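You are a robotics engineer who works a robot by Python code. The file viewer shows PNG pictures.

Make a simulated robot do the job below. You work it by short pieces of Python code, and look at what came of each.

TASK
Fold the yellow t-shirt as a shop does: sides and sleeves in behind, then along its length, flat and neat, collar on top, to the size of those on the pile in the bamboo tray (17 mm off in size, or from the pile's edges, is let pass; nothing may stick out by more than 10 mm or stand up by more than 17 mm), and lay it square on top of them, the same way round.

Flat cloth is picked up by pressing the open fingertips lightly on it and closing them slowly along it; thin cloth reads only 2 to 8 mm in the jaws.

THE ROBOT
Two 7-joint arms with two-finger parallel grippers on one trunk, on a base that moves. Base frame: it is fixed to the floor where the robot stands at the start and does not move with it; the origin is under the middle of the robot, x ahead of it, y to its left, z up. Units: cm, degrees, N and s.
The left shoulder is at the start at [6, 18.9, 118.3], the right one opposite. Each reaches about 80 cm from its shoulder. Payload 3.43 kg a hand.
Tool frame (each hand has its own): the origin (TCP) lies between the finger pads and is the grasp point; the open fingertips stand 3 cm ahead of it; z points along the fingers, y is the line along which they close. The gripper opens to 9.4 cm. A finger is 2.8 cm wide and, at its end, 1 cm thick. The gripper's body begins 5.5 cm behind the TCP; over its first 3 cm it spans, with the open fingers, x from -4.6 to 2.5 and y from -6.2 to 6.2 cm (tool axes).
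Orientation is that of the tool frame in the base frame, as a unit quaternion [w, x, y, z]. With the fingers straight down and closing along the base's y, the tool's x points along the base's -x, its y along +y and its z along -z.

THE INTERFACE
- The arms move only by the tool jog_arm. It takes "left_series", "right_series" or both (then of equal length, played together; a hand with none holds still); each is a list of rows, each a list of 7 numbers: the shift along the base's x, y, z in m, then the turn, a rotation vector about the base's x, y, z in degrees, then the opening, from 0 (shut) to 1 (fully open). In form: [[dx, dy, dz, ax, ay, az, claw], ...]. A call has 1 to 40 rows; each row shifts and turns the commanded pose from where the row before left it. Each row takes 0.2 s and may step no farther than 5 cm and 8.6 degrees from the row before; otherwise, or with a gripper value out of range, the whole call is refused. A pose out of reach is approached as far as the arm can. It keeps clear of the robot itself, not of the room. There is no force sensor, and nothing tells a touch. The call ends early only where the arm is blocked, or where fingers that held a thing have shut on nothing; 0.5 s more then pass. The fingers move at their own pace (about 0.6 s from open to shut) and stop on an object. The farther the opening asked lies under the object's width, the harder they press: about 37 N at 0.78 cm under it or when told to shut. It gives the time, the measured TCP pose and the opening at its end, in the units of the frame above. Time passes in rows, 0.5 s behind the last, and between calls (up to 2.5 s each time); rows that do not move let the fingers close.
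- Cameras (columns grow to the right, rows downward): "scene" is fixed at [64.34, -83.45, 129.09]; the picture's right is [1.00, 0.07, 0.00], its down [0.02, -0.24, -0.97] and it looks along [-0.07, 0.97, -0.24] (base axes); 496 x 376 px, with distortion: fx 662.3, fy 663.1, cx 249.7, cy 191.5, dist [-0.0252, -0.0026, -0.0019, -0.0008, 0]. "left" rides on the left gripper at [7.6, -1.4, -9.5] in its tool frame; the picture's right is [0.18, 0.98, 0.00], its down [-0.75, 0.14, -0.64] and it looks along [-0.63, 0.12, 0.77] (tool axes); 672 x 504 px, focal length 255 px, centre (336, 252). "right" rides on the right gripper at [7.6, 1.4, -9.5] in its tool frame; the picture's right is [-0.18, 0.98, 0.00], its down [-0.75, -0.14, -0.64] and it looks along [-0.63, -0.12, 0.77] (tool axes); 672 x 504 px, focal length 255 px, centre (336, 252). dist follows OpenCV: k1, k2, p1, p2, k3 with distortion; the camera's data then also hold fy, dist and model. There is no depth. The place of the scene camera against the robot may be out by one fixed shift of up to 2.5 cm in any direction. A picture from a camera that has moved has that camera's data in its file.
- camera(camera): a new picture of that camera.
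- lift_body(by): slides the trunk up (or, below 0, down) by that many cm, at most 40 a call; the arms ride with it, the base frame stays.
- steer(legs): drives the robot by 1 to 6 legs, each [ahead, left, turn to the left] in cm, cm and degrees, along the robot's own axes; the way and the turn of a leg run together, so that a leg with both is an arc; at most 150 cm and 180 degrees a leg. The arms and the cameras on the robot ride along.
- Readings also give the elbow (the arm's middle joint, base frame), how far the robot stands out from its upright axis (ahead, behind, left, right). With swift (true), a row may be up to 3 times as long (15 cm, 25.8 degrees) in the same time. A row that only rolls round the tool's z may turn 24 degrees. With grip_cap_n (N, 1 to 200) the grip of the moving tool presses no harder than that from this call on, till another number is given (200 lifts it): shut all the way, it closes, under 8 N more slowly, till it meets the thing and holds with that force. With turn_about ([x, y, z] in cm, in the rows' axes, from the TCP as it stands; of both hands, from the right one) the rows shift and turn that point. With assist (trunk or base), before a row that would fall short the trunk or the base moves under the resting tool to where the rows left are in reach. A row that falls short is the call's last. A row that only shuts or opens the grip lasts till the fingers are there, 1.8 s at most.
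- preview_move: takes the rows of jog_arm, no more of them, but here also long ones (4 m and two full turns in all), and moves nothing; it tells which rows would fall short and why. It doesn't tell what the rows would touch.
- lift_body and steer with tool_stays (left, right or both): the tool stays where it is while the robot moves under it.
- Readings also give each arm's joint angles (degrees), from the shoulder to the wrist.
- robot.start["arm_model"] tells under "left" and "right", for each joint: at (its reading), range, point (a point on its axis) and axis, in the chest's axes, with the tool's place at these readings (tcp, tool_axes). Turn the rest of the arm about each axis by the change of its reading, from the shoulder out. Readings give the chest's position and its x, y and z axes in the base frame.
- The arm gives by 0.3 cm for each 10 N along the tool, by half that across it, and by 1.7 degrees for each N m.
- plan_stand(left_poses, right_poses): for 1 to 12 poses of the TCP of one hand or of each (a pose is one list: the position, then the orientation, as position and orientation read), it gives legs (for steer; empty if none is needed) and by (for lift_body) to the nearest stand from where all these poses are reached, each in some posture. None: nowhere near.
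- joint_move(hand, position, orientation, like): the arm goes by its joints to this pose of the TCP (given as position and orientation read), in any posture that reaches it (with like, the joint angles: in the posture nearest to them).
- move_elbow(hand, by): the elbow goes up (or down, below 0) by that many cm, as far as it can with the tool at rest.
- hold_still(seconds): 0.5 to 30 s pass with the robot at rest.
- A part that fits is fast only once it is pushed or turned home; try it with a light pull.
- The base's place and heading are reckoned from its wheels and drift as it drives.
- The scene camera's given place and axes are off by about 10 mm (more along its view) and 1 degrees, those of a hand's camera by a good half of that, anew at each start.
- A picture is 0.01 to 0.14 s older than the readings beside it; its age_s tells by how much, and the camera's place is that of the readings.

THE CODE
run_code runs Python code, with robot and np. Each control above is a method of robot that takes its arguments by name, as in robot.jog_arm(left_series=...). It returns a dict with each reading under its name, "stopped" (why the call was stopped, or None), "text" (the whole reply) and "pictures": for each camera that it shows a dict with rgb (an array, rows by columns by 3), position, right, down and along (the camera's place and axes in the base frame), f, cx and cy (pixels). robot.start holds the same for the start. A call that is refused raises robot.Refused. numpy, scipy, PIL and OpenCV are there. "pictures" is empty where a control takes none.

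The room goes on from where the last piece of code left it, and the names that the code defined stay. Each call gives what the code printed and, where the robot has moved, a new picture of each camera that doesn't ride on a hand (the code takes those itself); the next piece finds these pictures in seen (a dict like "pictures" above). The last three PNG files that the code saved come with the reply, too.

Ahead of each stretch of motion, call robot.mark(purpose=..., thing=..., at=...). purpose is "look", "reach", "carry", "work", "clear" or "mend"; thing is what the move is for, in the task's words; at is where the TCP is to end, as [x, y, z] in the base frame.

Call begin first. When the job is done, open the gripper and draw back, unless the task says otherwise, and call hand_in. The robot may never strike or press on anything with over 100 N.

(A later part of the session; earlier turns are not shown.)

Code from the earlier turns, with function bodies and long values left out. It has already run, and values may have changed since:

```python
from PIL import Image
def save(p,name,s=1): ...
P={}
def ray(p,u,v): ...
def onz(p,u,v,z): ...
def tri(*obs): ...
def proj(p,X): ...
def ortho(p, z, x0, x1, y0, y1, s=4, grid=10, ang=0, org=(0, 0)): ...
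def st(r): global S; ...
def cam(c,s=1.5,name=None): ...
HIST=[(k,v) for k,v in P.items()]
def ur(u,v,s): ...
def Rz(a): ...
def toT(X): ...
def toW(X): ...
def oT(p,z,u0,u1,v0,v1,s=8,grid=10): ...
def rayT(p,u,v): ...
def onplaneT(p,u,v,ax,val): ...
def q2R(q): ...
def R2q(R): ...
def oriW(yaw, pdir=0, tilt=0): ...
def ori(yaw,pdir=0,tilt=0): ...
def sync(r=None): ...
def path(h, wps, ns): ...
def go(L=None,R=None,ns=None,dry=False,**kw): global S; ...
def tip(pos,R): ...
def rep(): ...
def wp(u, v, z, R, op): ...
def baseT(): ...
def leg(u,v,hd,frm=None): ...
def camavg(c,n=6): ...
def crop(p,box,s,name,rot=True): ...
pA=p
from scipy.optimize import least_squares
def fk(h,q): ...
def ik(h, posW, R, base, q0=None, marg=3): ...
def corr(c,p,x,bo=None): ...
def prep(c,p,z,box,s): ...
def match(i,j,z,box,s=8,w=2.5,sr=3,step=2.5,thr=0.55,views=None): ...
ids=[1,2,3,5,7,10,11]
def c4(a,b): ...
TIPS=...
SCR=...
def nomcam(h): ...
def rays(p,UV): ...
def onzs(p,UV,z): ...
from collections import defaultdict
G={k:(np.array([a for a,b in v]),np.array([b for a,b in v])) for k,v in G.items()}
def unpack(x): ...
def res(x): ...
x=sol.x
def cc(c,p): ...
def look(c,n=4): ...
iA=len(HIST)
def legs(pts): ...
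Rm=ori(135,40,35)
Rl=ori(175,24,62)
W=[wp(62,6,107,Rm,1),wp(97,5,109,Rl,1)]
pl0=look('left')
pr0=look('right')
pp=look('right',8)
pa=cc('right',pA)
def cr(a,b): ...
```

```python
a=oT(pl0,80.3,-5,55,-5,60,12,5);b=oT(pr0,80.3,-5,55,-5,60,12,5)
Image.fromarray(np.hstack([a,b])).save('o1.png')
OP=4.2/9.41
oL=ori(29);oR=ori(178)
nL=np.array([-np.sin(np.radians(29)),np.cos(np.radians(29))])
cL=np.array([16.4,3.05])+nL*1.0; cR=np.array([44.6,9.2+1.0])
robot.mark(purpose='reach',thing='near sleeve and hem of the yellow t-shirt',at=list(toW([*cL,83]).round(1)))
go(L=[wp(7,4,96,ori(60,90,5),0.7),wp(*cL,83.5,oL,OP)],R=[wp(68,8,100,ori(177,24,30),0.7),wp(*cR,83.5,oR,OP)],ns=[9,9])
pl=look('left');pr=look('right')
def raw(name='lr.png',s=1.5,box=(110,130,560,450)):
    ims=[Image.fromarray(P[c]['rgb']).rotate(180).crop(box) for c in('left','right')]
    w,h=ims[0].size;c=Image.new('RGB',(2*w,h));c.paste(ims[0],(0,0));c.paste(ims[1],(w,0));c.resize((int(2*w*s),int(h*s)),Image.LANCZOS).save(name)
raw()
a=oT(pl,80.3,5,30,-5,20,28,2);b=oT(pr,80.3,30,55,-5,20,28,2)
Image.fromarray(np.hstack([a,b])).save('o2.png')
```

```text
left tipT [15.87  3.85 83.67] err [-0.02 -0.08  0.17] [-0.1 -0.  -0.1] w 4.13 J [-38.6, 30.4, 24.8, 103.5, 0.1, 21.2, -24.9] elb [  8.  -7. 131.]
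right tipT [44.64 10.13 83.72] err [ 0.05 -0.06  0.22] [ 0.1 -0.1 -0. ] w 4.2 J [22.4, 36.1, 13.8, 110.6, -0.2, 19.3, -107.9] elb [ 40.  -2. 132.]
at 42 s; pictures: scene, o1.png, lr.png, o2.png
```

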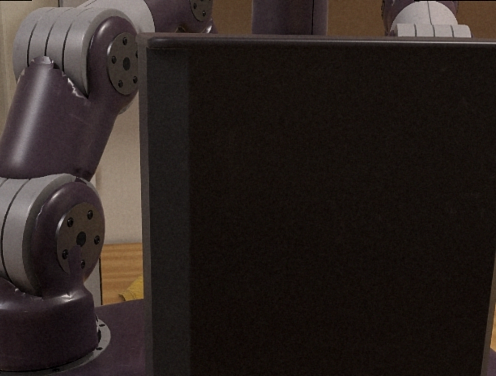

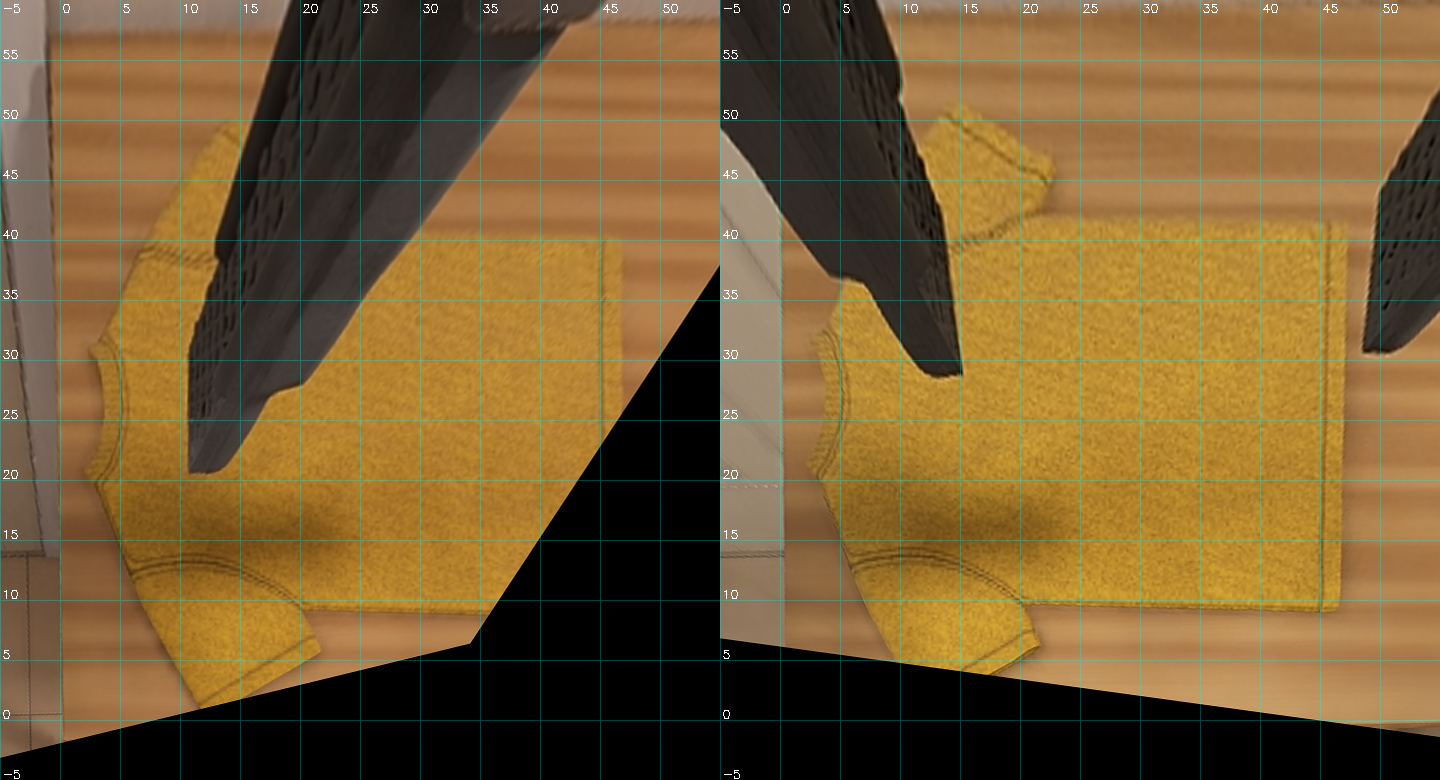

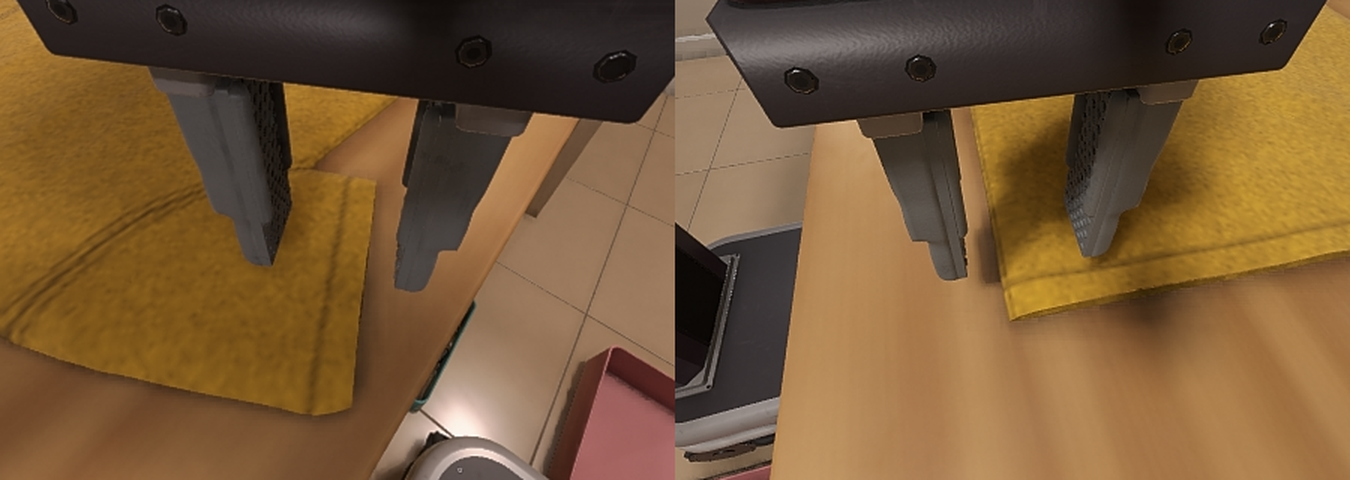

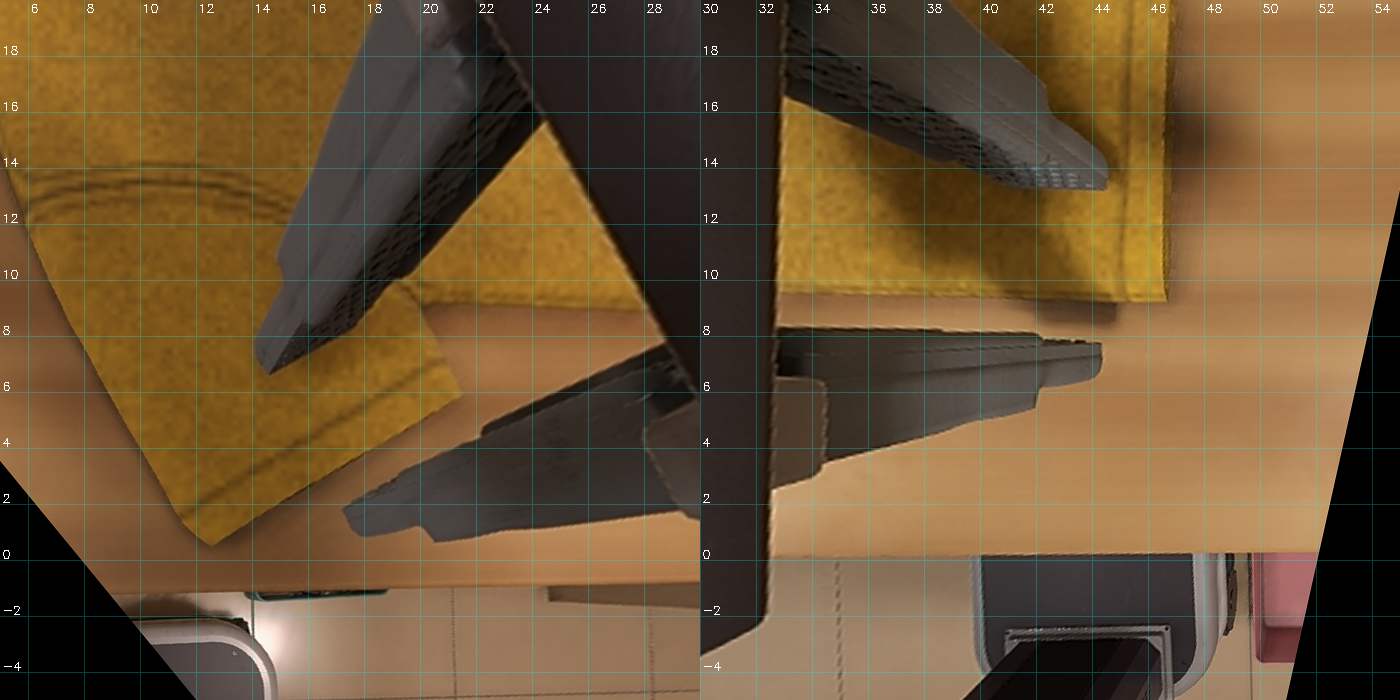

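```python
a=oT(pl,0,-20,100,-70,10,8,10);b=oT(pr,0,-20,100,-70,10,8,10)
Image.fromarray(np.vstack([a,b])).save('o2.png')
Image.fromarray(oT(pp,0,40,220,-120,10,6,10)).save('o3.png')
print(toT(pl['position']),toT(pr['position']))
```

```text
[10.3175709  -0.63521371 95.78814842] [51.98000395  8.05908288 96.55583758]
at 42 s; pictures: o2.png, o3.png
```

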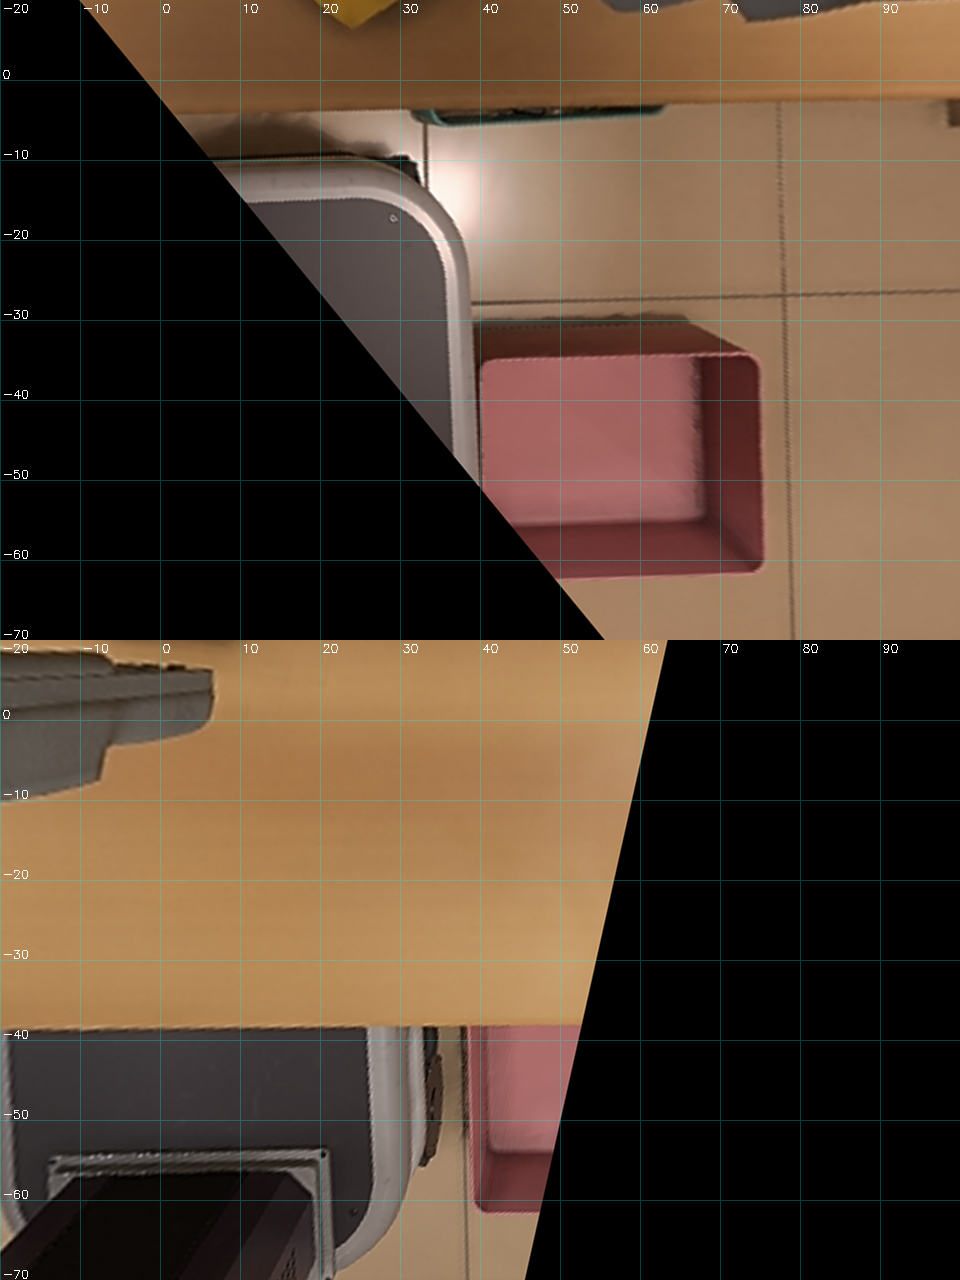

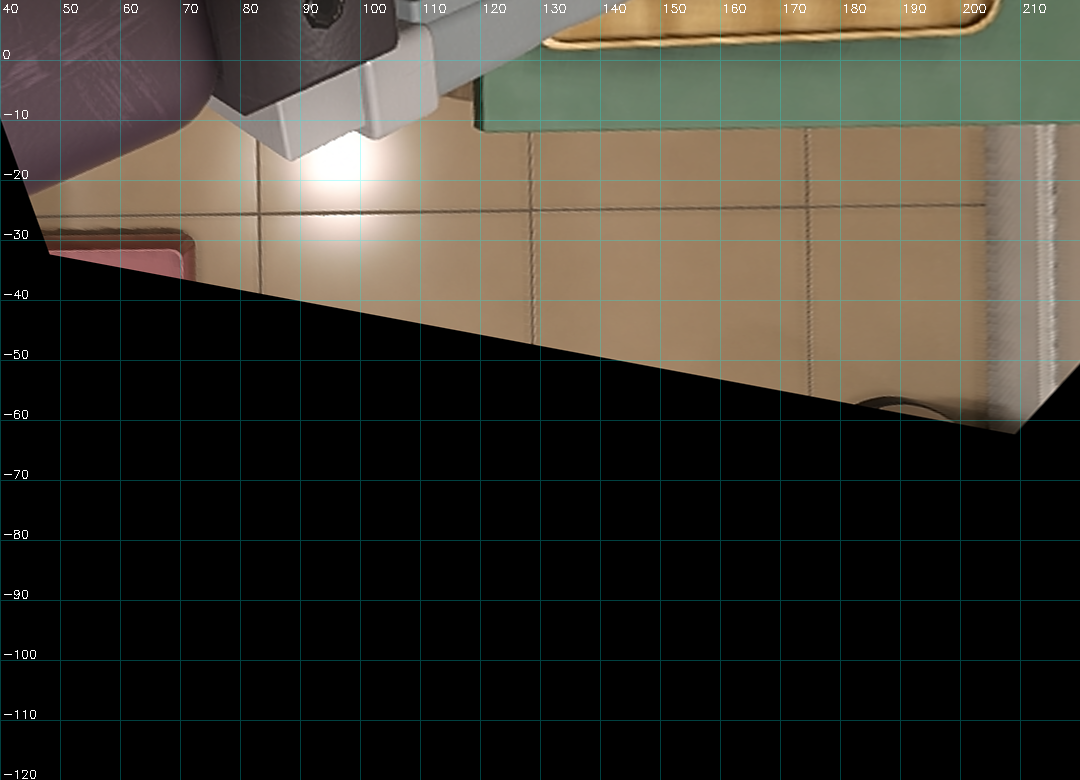

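```python
print([(i,c,toT(p['position']).round(0).tolist()) for i,(c,p) in enumerate(HIST) if i>=iA-2])
ids2=[iA-2,iA-1,iA,iA+1,iA+2,iA+3,iA+5,iA+6]
VW=[(c,cc(c,p) if c!='scene' else p) for c,p in HIST]
MM2=[]
for a_ in ids2:
    for b_ in ids2:
        if a_<b_:
            m=match(a_,b_,80.2,(-6,54,-6,60),views=VW,sr=2.5);MM2+=m;print((a_,b_,len(m)),end=' ')
G2=defaultdict(list)
for i,j,a,b in MM2:G2[(i,j)].append((a,b))
GG=dict(G);GG.update({k:(np.array([a for a,b in v]),np.array([b for a,b in v])) for k,v in G2.items()})
idsA=ids+ids2
def unpack(x):
    X={'left':x[:6],'right':x[6:12]};V={}
    for n,i in enumerate(idsA):
        c,p=HIST[i];p=dict(p);p['cx']=335.5;p['cy']=251.5
        q=corr(c,p,X[c],x[13:16] if i<5 else (x[-3:] if i>=iA else None));q=corr(c,q,x[23+6*n:29+6*n]);V[i]=q
    return X,V
def res(x):
    X,V=unpack(x);r=[]
    for (i,j),(A,B_) in GG.items():
        r.append((proj(V[j],onzs(V[i],A,x[12]))-B_).ravel()/0.7*min(1,np.sqrt(20/len(A))))
    hw,ty,tz,sx,s1,s2,sz=x[16:23]
    for h in X:
        q=corr(h,nomcam(h),X[h])
        r.append((proj(q,[[hw,ty,tz],[-hw,ty,tz],[hw,-ty,tz],[-hw,-ty,tz]])-TIPS[h]).ravel()/0.5)
        r.append((proj(q,[[sx,s1,sz],[sx,s2,sz],[sx,-s2,sz],[sx,-s1,sz]])-SCR[h]).ravel()/0.7)
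        r.append(X[h]/[.4,.4,.4,.6,.6,.6])
    r.append(x[13:16]/[.5,.5,.5]);r.append(x[-3:]/[1.5,1.5,1.5]);r.append([(hw-1.4)/.1,(ty-4.7)/.15,(tz-3)/.05,(x[12]-80.3)/.12]);r.append(x[23:-3]/np.tile([.2,.2,.2,.2,.2,.2],len(idsA)))
    return np.concatenate(r)
x0=np.zeros(26+6*len(idsA));x0[:23]=x[:23]
sol=least_squares(res,x0,loss='soft_l1');x=sol.x
print();print(x[:12].round(2),x[12:16].round(2),x[16:23].round(2),x[-3:].round(2));print(x[23:-3].reshape(-1,6).round(2));print(np.median(abs(res(x))))
X_,V_=unpack(x)
Image.fromarray(np.hstack([oT(V_[iA+2],x[12],-5,55,-5,60,12,5),oT(V_[iA+3],x[12],-5,55,-5,60,12,5)])).save('o1.png')
```

```text
[(20, 'left', [5.0, 39.0, 107.0]), (21, 'right', [3.0, 11.0, 107.0]), (22, 'left', [1.0, -6.0, 107.0]), (23, 'right', [28.0, -6.0, 107.0]), (24, 'left', [1.0, -6.0, 115.0]), (25, 'right', [28.0, -6.0, 115.0]), (26, 'right', [92.0, -3.0, 120.0]), (27, 'left', [10.0, -1.0, 96.0]), (28, 'right', [52.0, 8.0, 96.0])]
(20, 21, 56) (20, 22, 17) (20, 23, 41) (20, 24, 35) (20, 25, 60) (20, 27, 4) (20, 28, 6) (21, 22, 32) (21, 23, 79) (21, 24, 49) (21, 25, 98) (21, 27, 0) (21, 28, 3) (22, 23, 62) (22, 24, 94) (22, 25, 61) (22, 27, 4) (22, 28, 4) (23, 24, 88) (23, 25, 149) (23, 27, 12) (23, 28, 6) (24, 25, 109) (24, 27, 15) (24, 28, 7) (25, 27, 13) (25, 28, 13) (27, 28, 0) 
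[ 0.07  0.15  0.57  0.05 -0.34 -0.2   0.27  0.23 -0.33  1.04 -0.09 -0.31] [80.3   0.34  0.12 -0.03] [ 1.36  4.77  3.    2.29  3.96  2.17 -6.32] [ 0.48  1.19 -1.05]
[[-0.09  0.03  0.03  0.1  -0.05 -0.27]
 [ 0.07 -0.08 -0.47  0.06 -0.68 -0.36]
 [ 0.02  0.03  0.23  0.13 -0.3  -0.37]
 [-0.29  0.53  0.1   0.52  0.31  0.24]
 [-0.08  0.04  0.04  0.34 -0.18 -0.17]
 [ 0.13  0.04 -0.34  0.79 -0.47 -0.17]
 [ 0.13 -0.09 -0.36  1.02  0.21  0.15]
 [ 0.13  0.01  0.04 -0.39 -0.19 -0.25]
 [-0.2  -0.23  0.09 -0.29  0.04 -0.01]
 [ 0.02 -0.09  0.09 -0.61  0.05  0.08]
 [-0.06 -0.07 -0.09  0.   -0.04  0.11]
 [ 0.14  0.04  0.07 -0.43  0.01  0.03]
 [-0.08  0.02 -0.04  0.07 -0.04  0.12]
 [ 0.29  0.11  0.04 -0.18  0.06 -0.13]
 [ 0.08 -0.15  0.01 -0.16  0.11 -0.12]]
0.13509581526238323
at 42 s; pictures: o1.png
```

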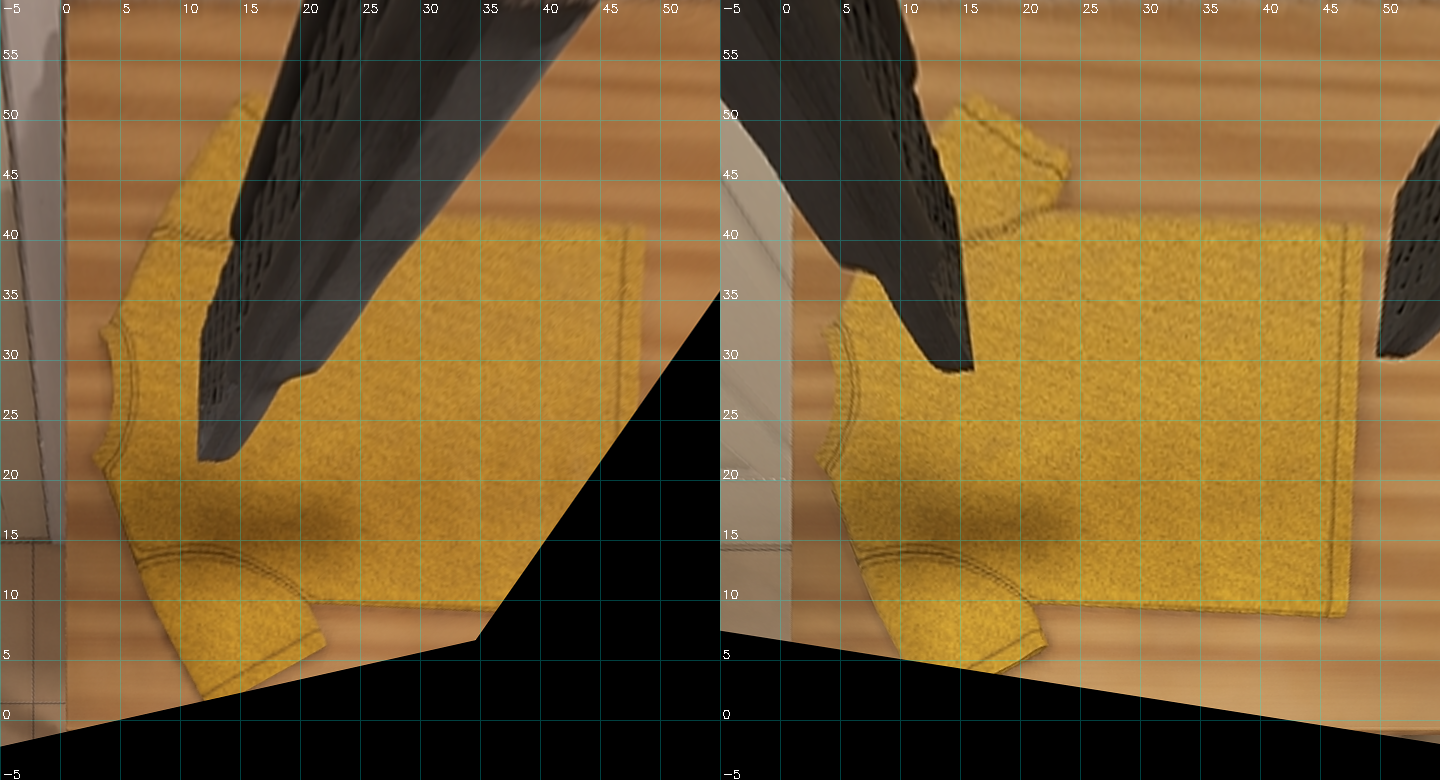

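```python
XC={'left':x[:6].copy(),'right':x[6:12].copy()}
cL=np.array([16.4,3.0])+nL*1.1; cR=np.array([44.8,10.45])
go(L=[wp(*cL,79.8,oL,OP)],R=[wp(*cR,79.8,oR,OP)],ns=[5])
pl=look('left',2);pr=look('right',2);raw()
```

```text
left tipT [15.86  3.89 80.08] err [ 0.01 -0.07  0.28] [ 0.   0.  -0.1] w 4.13 J [-38.6, 35.6, 26.8, 100.6, -0.1, 16.9, -24.7] elb [  9.  -5. 128.]
right tipT [44.87 10.39 80.15] err [ 0.09 -0.05  0.35] [0.3 0.  0.1] w 4.2 J [22.6, 41.5, 15.7, 107.3, -0.1, 15.1, -108.3] elb [ 41.   0. 129.]
at 44 s; pictures: scene, lr.png
```

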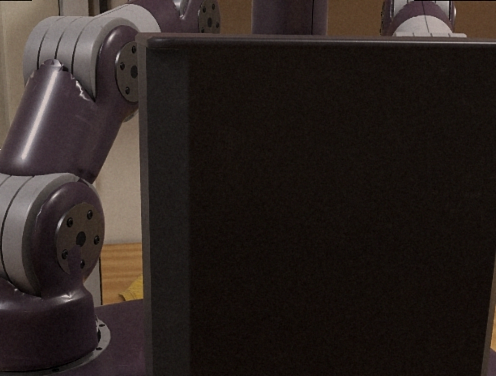

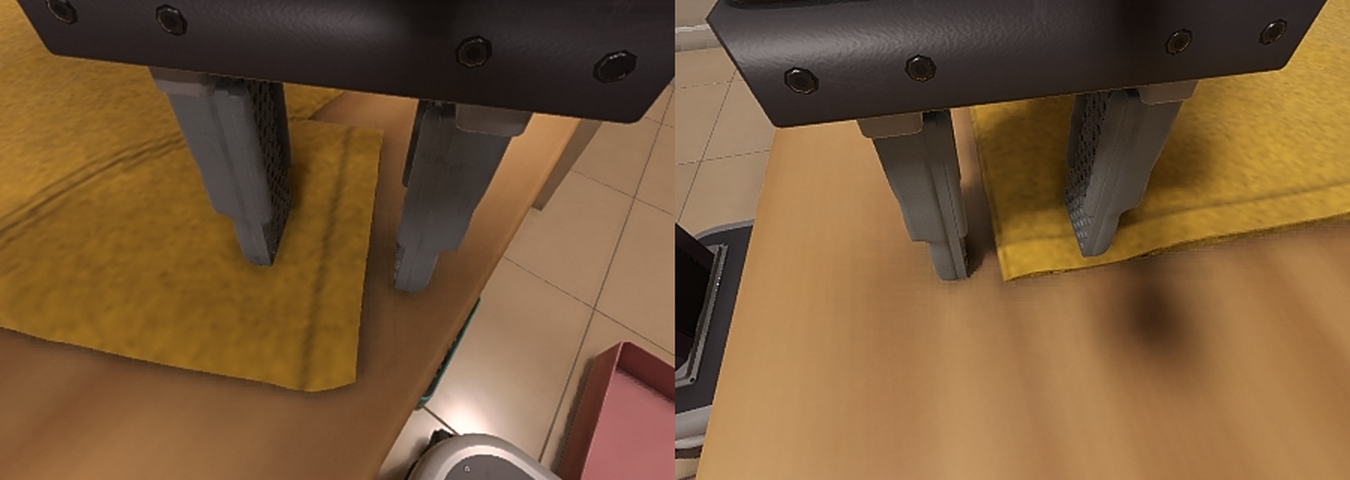

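```python
robot.mark(purpose='work',thing='near side and sleeve of the yellow t-shirt',at=list(toW([14,12,84]).round(1)))
cL2=cL+[-0.9,-0.25]
go(L=[wp(*(cL+[-0.6,-0.17]),79.85,oL,1.5/9.41),wp(*cL2,79.9,oL,0),wp(*cL2,79.9,oL,0)],R=[wp(*cR,79.85,oR,1.5/9.41),wp(*cR,79.9,oR,0),wp(*cR,79.9,oR,0)],ns=[6,1,2])
pl=look('left',2);pr=look('right',2);raw()
```

```text
left tipT [14.96  3.64 80.12] err [ 0.01 -0.09  0.22] [ 0.3 -0.  -0.2] w 0.38 J [-37.6, 34.5, 27.5, 102.2, -0.1, 15.4, -25.8] elb [  9.  -5. 129.]
right tipT [44.88 10.41 80.18] err [ 0.08 -0.03  0.28] [ 0.4 -0.1  0.4] w 0.22 J [22.6, 41.4, 15.7, 107.3, 0.0, 15.3, -108.8] elb [ 41.   0. 129.]
at 51 s; pictures: scene, lr.png
```

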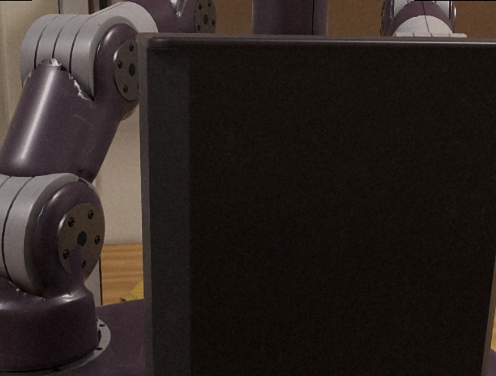

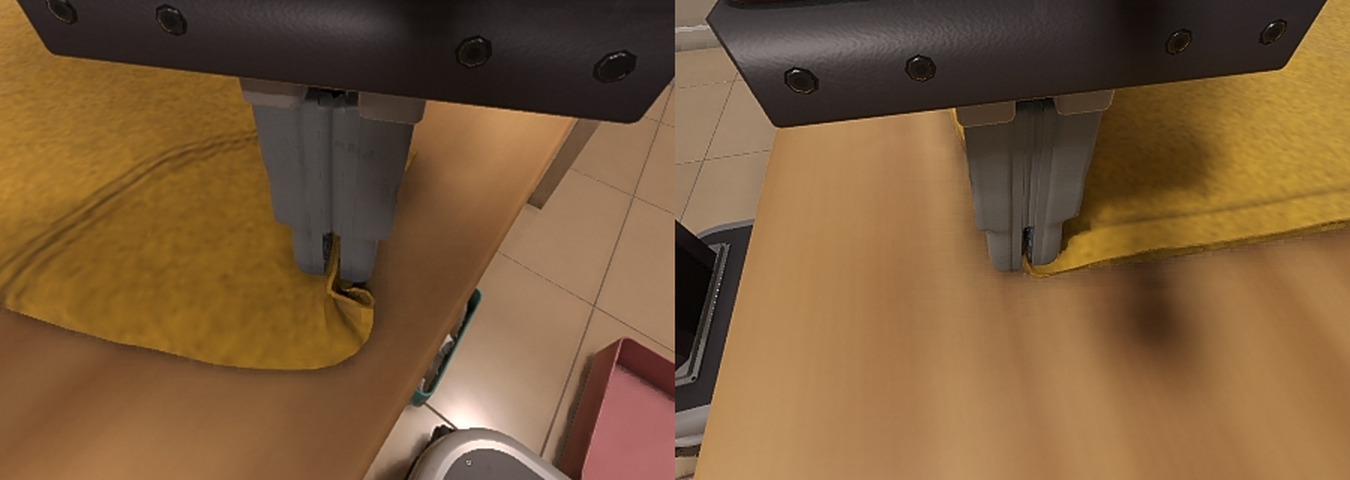

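```python
def zoom(name='z.png',s=5,bl=(270,230,400,390),br=(275,230,405,390)):
    ims=[Image.fromarray(P[c]['rgb']).rotate(180).crop(b) for c,b in(('left',bl),('right',br))]
    w,h=ims[0].size;c=Image.new('RGB',(2*w,h));c.paste(ims[0],(0,0));c.paste(ims[1],(w,0));c.resize((int(2*w*s),int(h*s)),Image.BICUBIC).save(name)
pl=look('left',6);pr=look('right',6);zoom()
for dv in(10,11,12,13):
    go(L=[wp(cL2[0]-1,cL2[1]-dv,81.5,oL,0)],R=[wp(cR[0]-1,cR[1]-dv+.6,81.5,oR,0)],ns=[10],dry=True)
a=oT(pl,80.3,0,30,-5,25,24,2);b=oT(pr,80.3,25,55,-5,25,24,2)
Image.fromarray(np.hstack([a,b])).save('o2.png')
```

```text
preview: every row is in reach
preview: every row is in reach
preview: left hand would fall short: row 9, 10 (row 9: the arm would meet the robot's body; short by 0.4 cm and 0.0 degrees; the last pose is in reach with the trunk moved by -10.0 cm; with assist the robot looks for a place from which the rows are in reach)
preview: left hand would fall short: row 9, 10 (row 9: the arm would meet the robot's body; short by 1.1 cm and 0.0 degrees; the last pose is in reach with the trunk moved by 10.0 cm; with assist the robot looks for a place from which the rows are in reach)
at 51 s; pictures: scene, z.png, o2.png
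```

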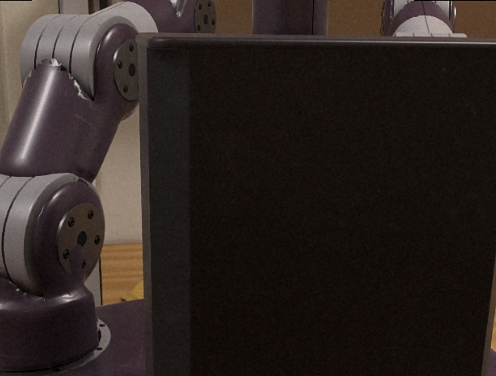

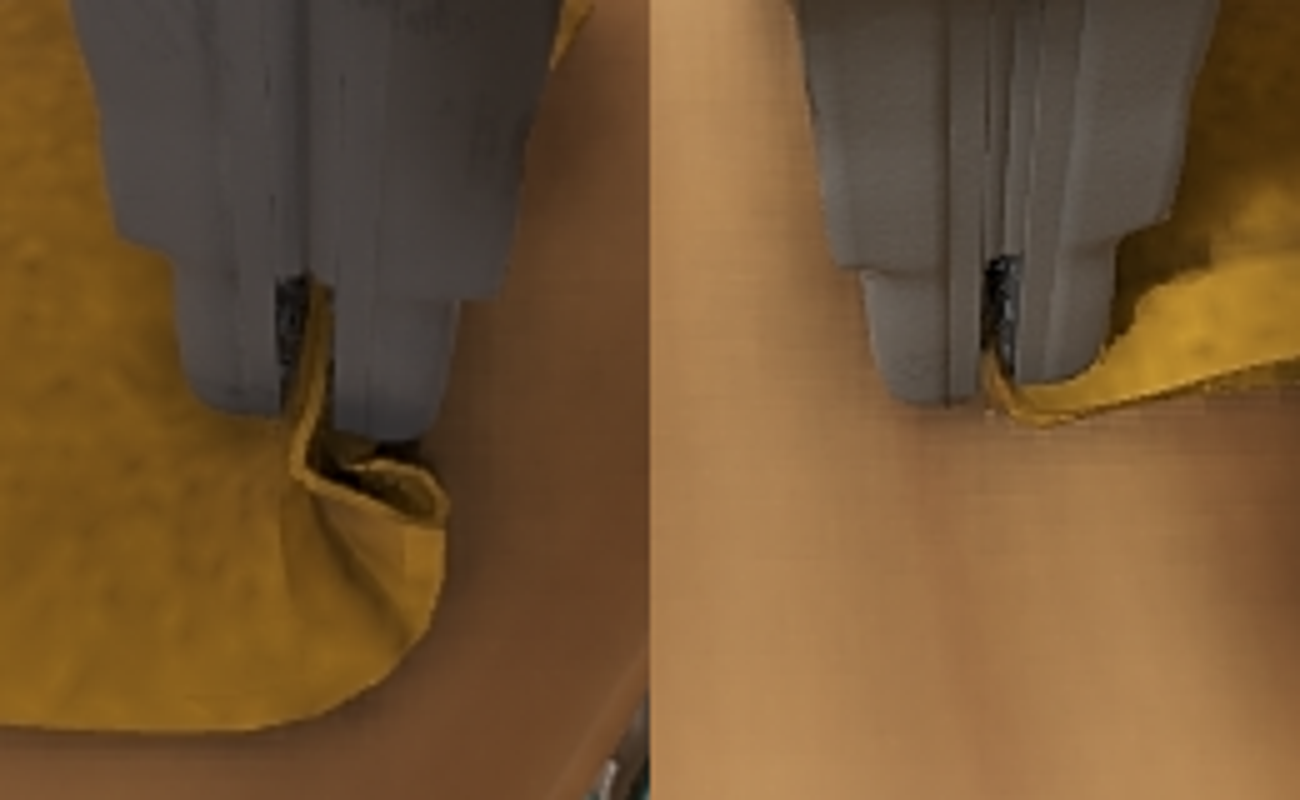

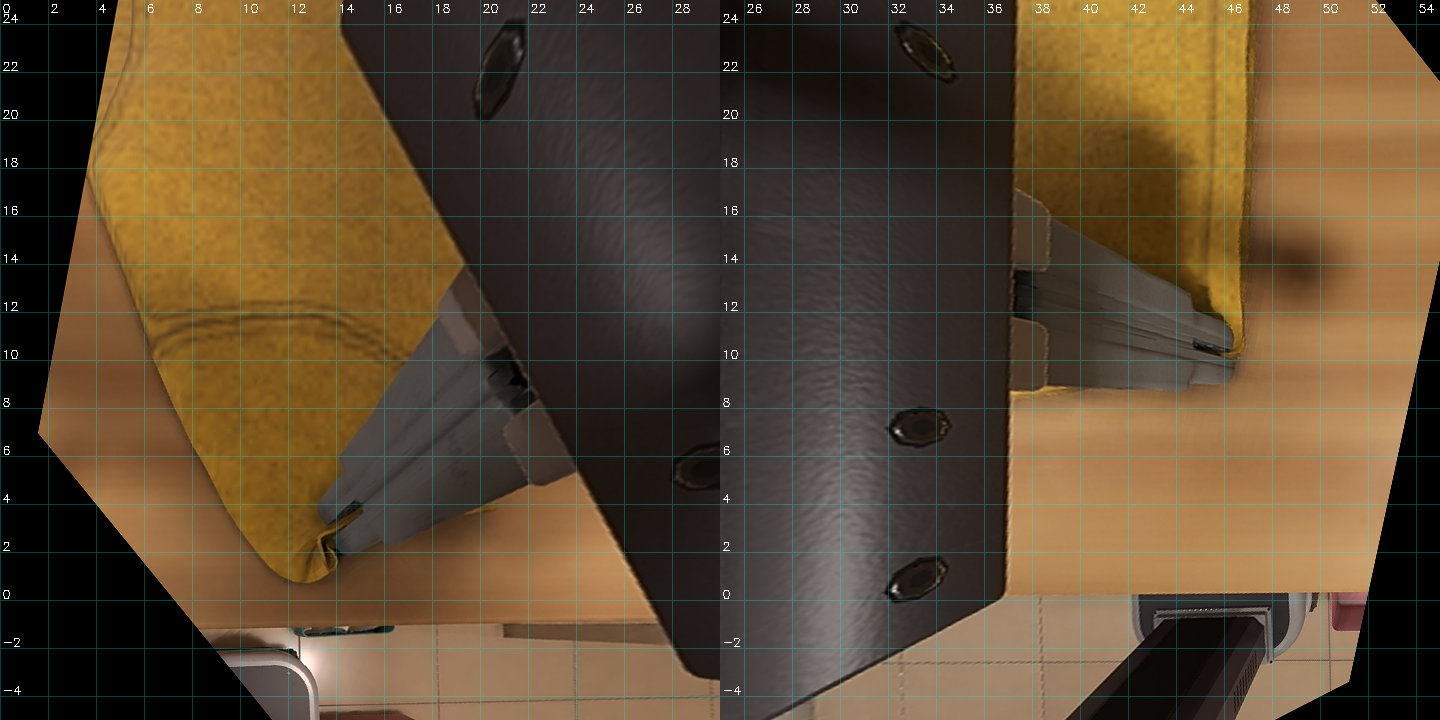

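```python
def arc(u,vF,L,th,sg=1,z0=80.35,k=0.42):
    r=L-k*np.radians(th); return (u,vF-sg*r*np.cos(np.radians(th)),z0+r*np.sin(np.radians(th)))
vFL=9.7-8.5; vFR=10.4-8.5; LL=11.5; LR=4.8; uL=14.9; uR=44.9
def oLn(th): return ori(29*np.cos(np.radians(th)),-90,14)
def oRn(th): return ori(180,-90,min(30,th/5.5))
WL=[wp(uL,2.6,81.2,oL,0),wp(uL,vFL-LL+0.1,81.5,ori(22,-90,14),0)]+[wp(*arc(uL,vFL,LL,t),oLn(max(t,45)),0) for t in(30,60,90)]
WR=[wp(uR,9.5,81.0,oR,0),wp(uR,vFR-LR+0.1,81.0,ori(180),0)]+[wp(*arc(uR,vFR,LR,t),oRn(t),0) for t in(30,60,90)]
WL2=[wp(*arc(uL,vFL,LL,t),oLn(t),0) for t in(120,150,173)]
WR2=[wp(*arc(uR,vFR,LR,t),oRn(t),0) for t in(115,140,160)]
print([toT(tip(*w[:2])).round(1) for w in WL+WL2]);print([toT(tip(*w[:2])).round(1) for w in WR+WR2])
go(L=WL+WL2,R=WR+WR2,ns=[2,11,3,3,3,3,3,3],dry=True)
```

```text
[array([14.9,  2.6, 81.2]), array([ 14.9, -10.2,  81.5]), array([14.9, -8.6, 86. ]), array([14.9, -4.3, 89.9]), array([14.9,  1.2, 91.2]), array([14.9,  6.5, 89.5]), array([14.9, 10.2, 85.6]), array([14.9, 11.4, 81.6])]
[array([44.9,  9.5, 81. ]), array([44.9, -2.8, 81. ]), array([44.9, -2.1, 82.6]), array([44.9, -0.3, 84.1]), array([44.9,  1.9, 84.5]), array([44.9,  3.6, 83.9]), array([44.9,  4.8, 82.8]), array([44.9,  5.3, 81.6])]
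preview: every row is in reach
at 51 s; pictures: scene
```

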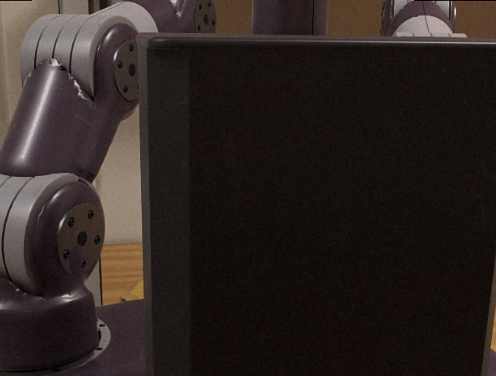

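```python
go(L=WL,R=WR,ns=[2,11,3,3,3])
pl=look('left',2);pr=look('right',2);raw(box=(0,130,672,504),s=1.1)
a=oT(pl,80.3,-5,35,-10,30,18,2);b=oT(pr,80.3,20,60,-10,30,18,2)
Image.fromarray(np.hstack([a,b])).save('o2.png')
```

```text
left tipT [14.84  1.05 91.34] err [-0.01 -0.17  0.15] [0.  0.  0.1] w 0.38 J [-34.8, 25.3, 16.4, 104.4, 10.4, 46.2, -65.4] elb [  5.  -9. 135.]
right tipT [44.91  1.82 84.72] err [ 0.05 -0.09  0.23] [0.1 0.3 0.1] w 0.22 J [24.0, 27.6, 25.4, 107.2, -10.1, 35.2, -102.8] elb [ 40.  -3. 132.]
at 56 s; pictures: scene, lr.png, o2.png
```

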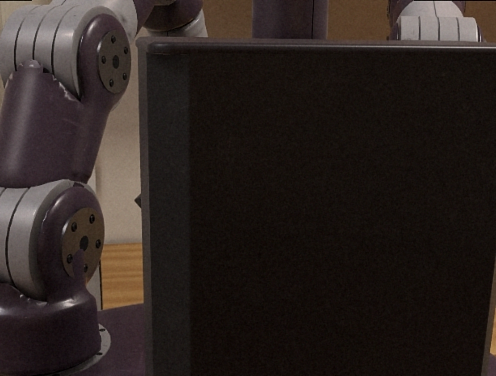

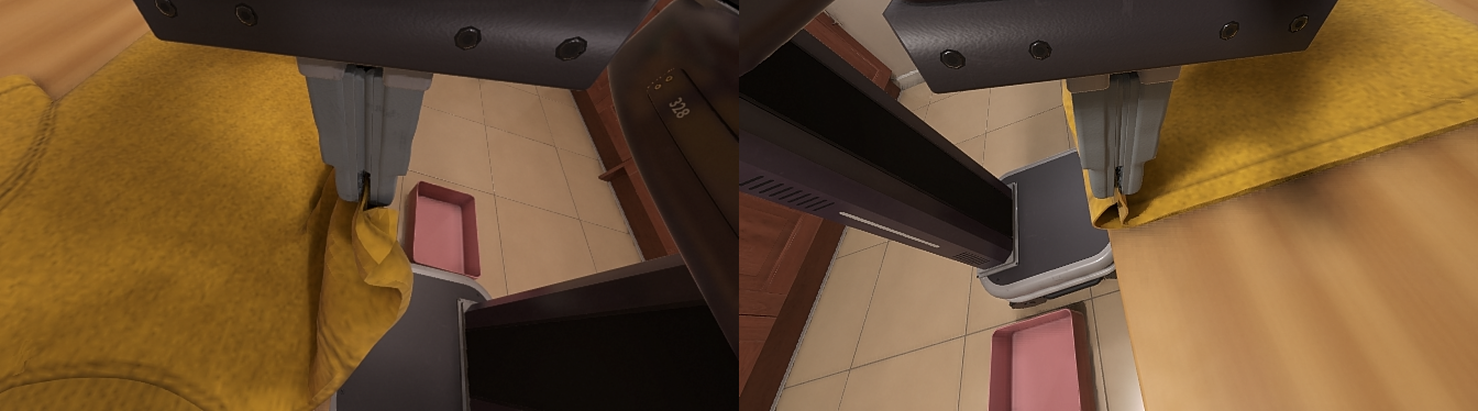

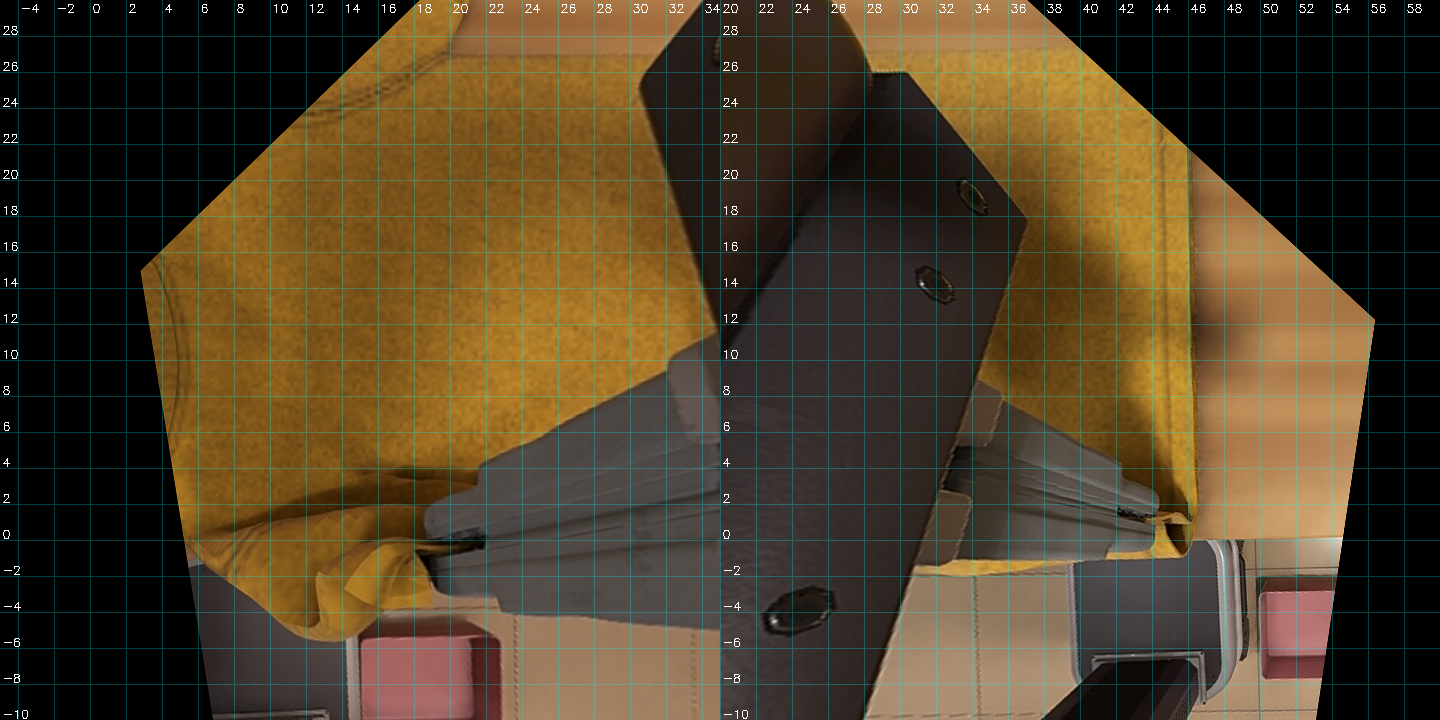

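```python
vFL=10.1-8.5; vFR=10.8-8.5
WL2=[wp(*arc(uL,vFL,LL,t),oLn(t),0) for t in(120,148,168)]
WR2=[wp(*arc(uR-0.2,vFR,LR+0.2,t),oRn(t),0) for t in(115,138,152)]
go(L=WL2,R=WR2,ns=[3,3,3])
pl=look('left',2);pr=look('right',2);raw(box=(0,130,672,504),s=1.1)
a=oT(pl,80.8,-5,35,-10,30,18,2);b=oT(pr,80.8,20,60,-10,30,18,2)
Image.fromarray(np.hstack([a,b])).save('o2.png')
```

```text
left tipT [14.84 11.59 82.58] err [-0.05 -0.07  0.09] [-0.1 -0.1  0.2] w 0.36 J [-27.9, 50.1, 13.7, 79.0, 8.0, 50.2, -98.4] elb [  6.  -0. 125.]
right tipT [44.71  5.71 82.4 ] err [ 0.04 -0.03  0.24] [ 0.3  0.4 -0.1] w 0.22 J [19.7, 44.2, 19.7, 89.5, -9.6, 53.1, -99.9] elb [ 40.   2. 126.]
at 58 s; pictures: scene, lr.png, o2.png
```

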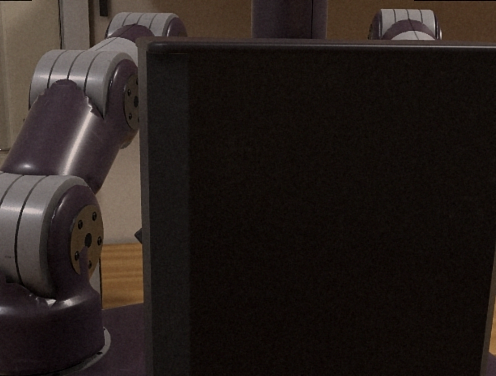

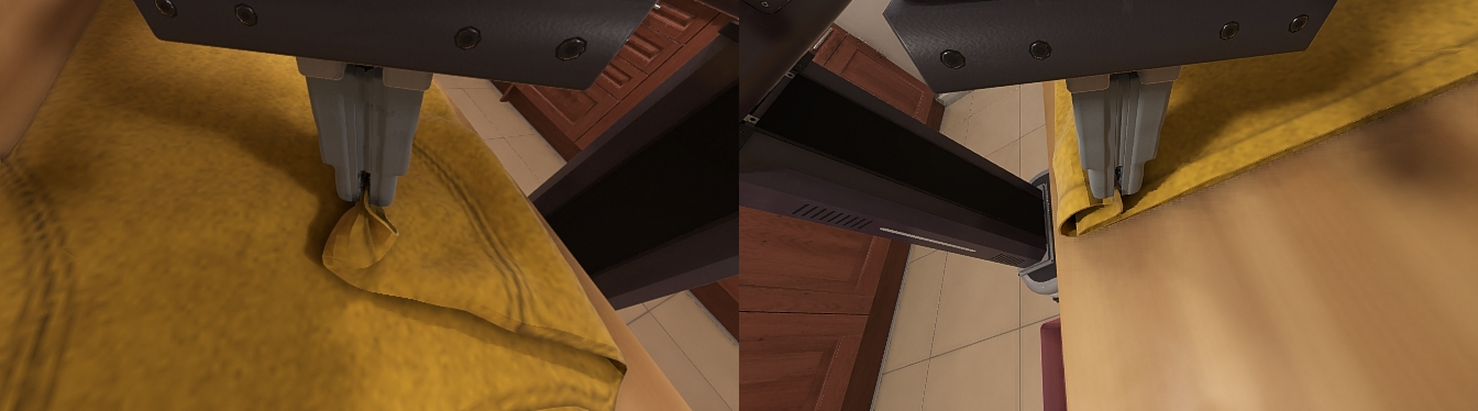

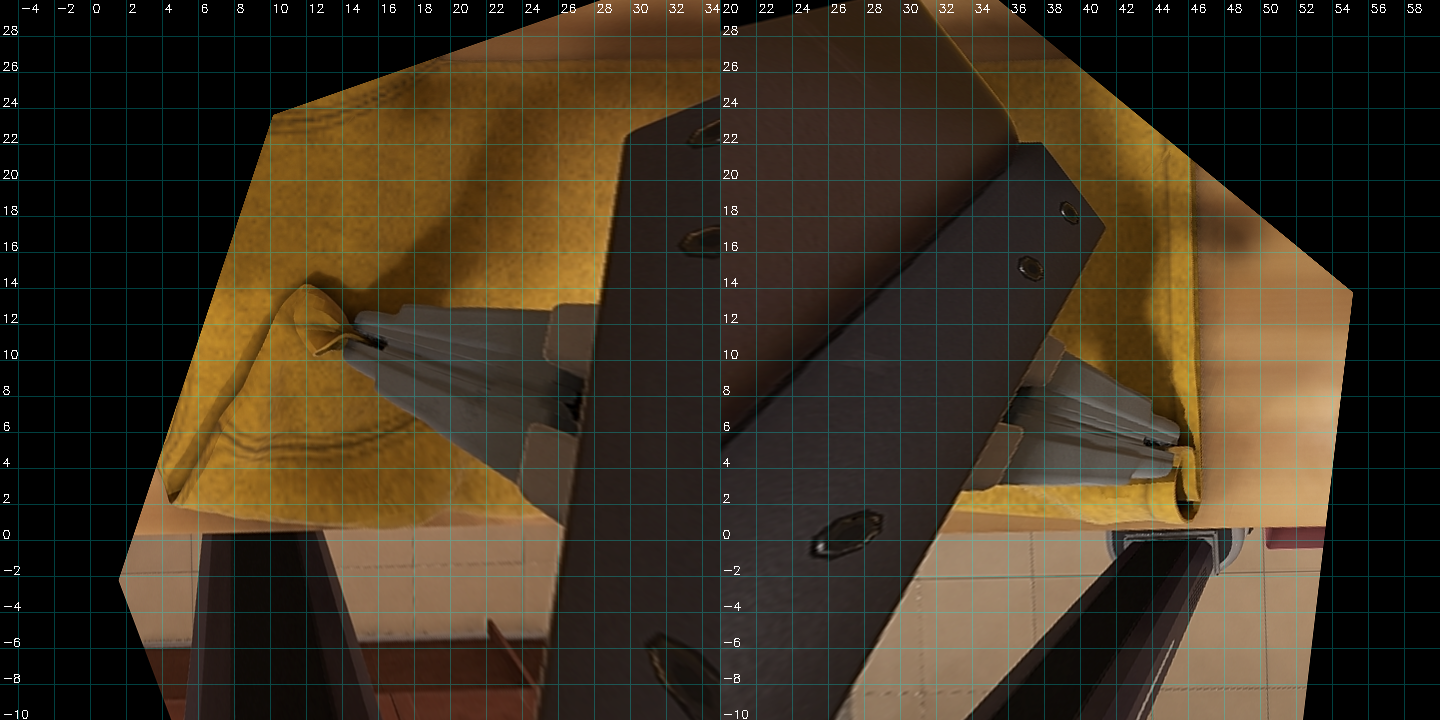

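```python
go(L=[wp(14.9,12.5,81.6,oLn(175),0)],R=[wp(44.9,7.0,81.4,ori(180,-90,27),0)],ns=[3])
pl=look('left',2);pr=look('right',2);raw(box=(0,130,672,504),s=1.1)
a=oT(pl,80.8,-5,35,-10,30,18,2);b=oT(pr,80.8,20,60,-10,30,18,2)
Image.fromarray(np.hstack([a,b])).save('o2.png')
```

```text
left tipT [14.88 12.49 81.69] err [-0.03  0.01  0.08] [-0.4 -0.3  0.3] w 0.36 J [-27.3, 52.8, 13.0, 76.1, 8.0, 51.2, -99.4] elb [  6.   1. 124.]
right tipT [44.92  6.88 81.59] err [ 0.06 -0.12  0.2 ] [0.2 0.2 0.1] w 0.22 J [19.5, 46.8, 19.0, 86.6, -9.4, 53.7, -100.0] elb [ 40.   2. 125.]
at 59 s; pictures: scene, lr.png, o2.png
```

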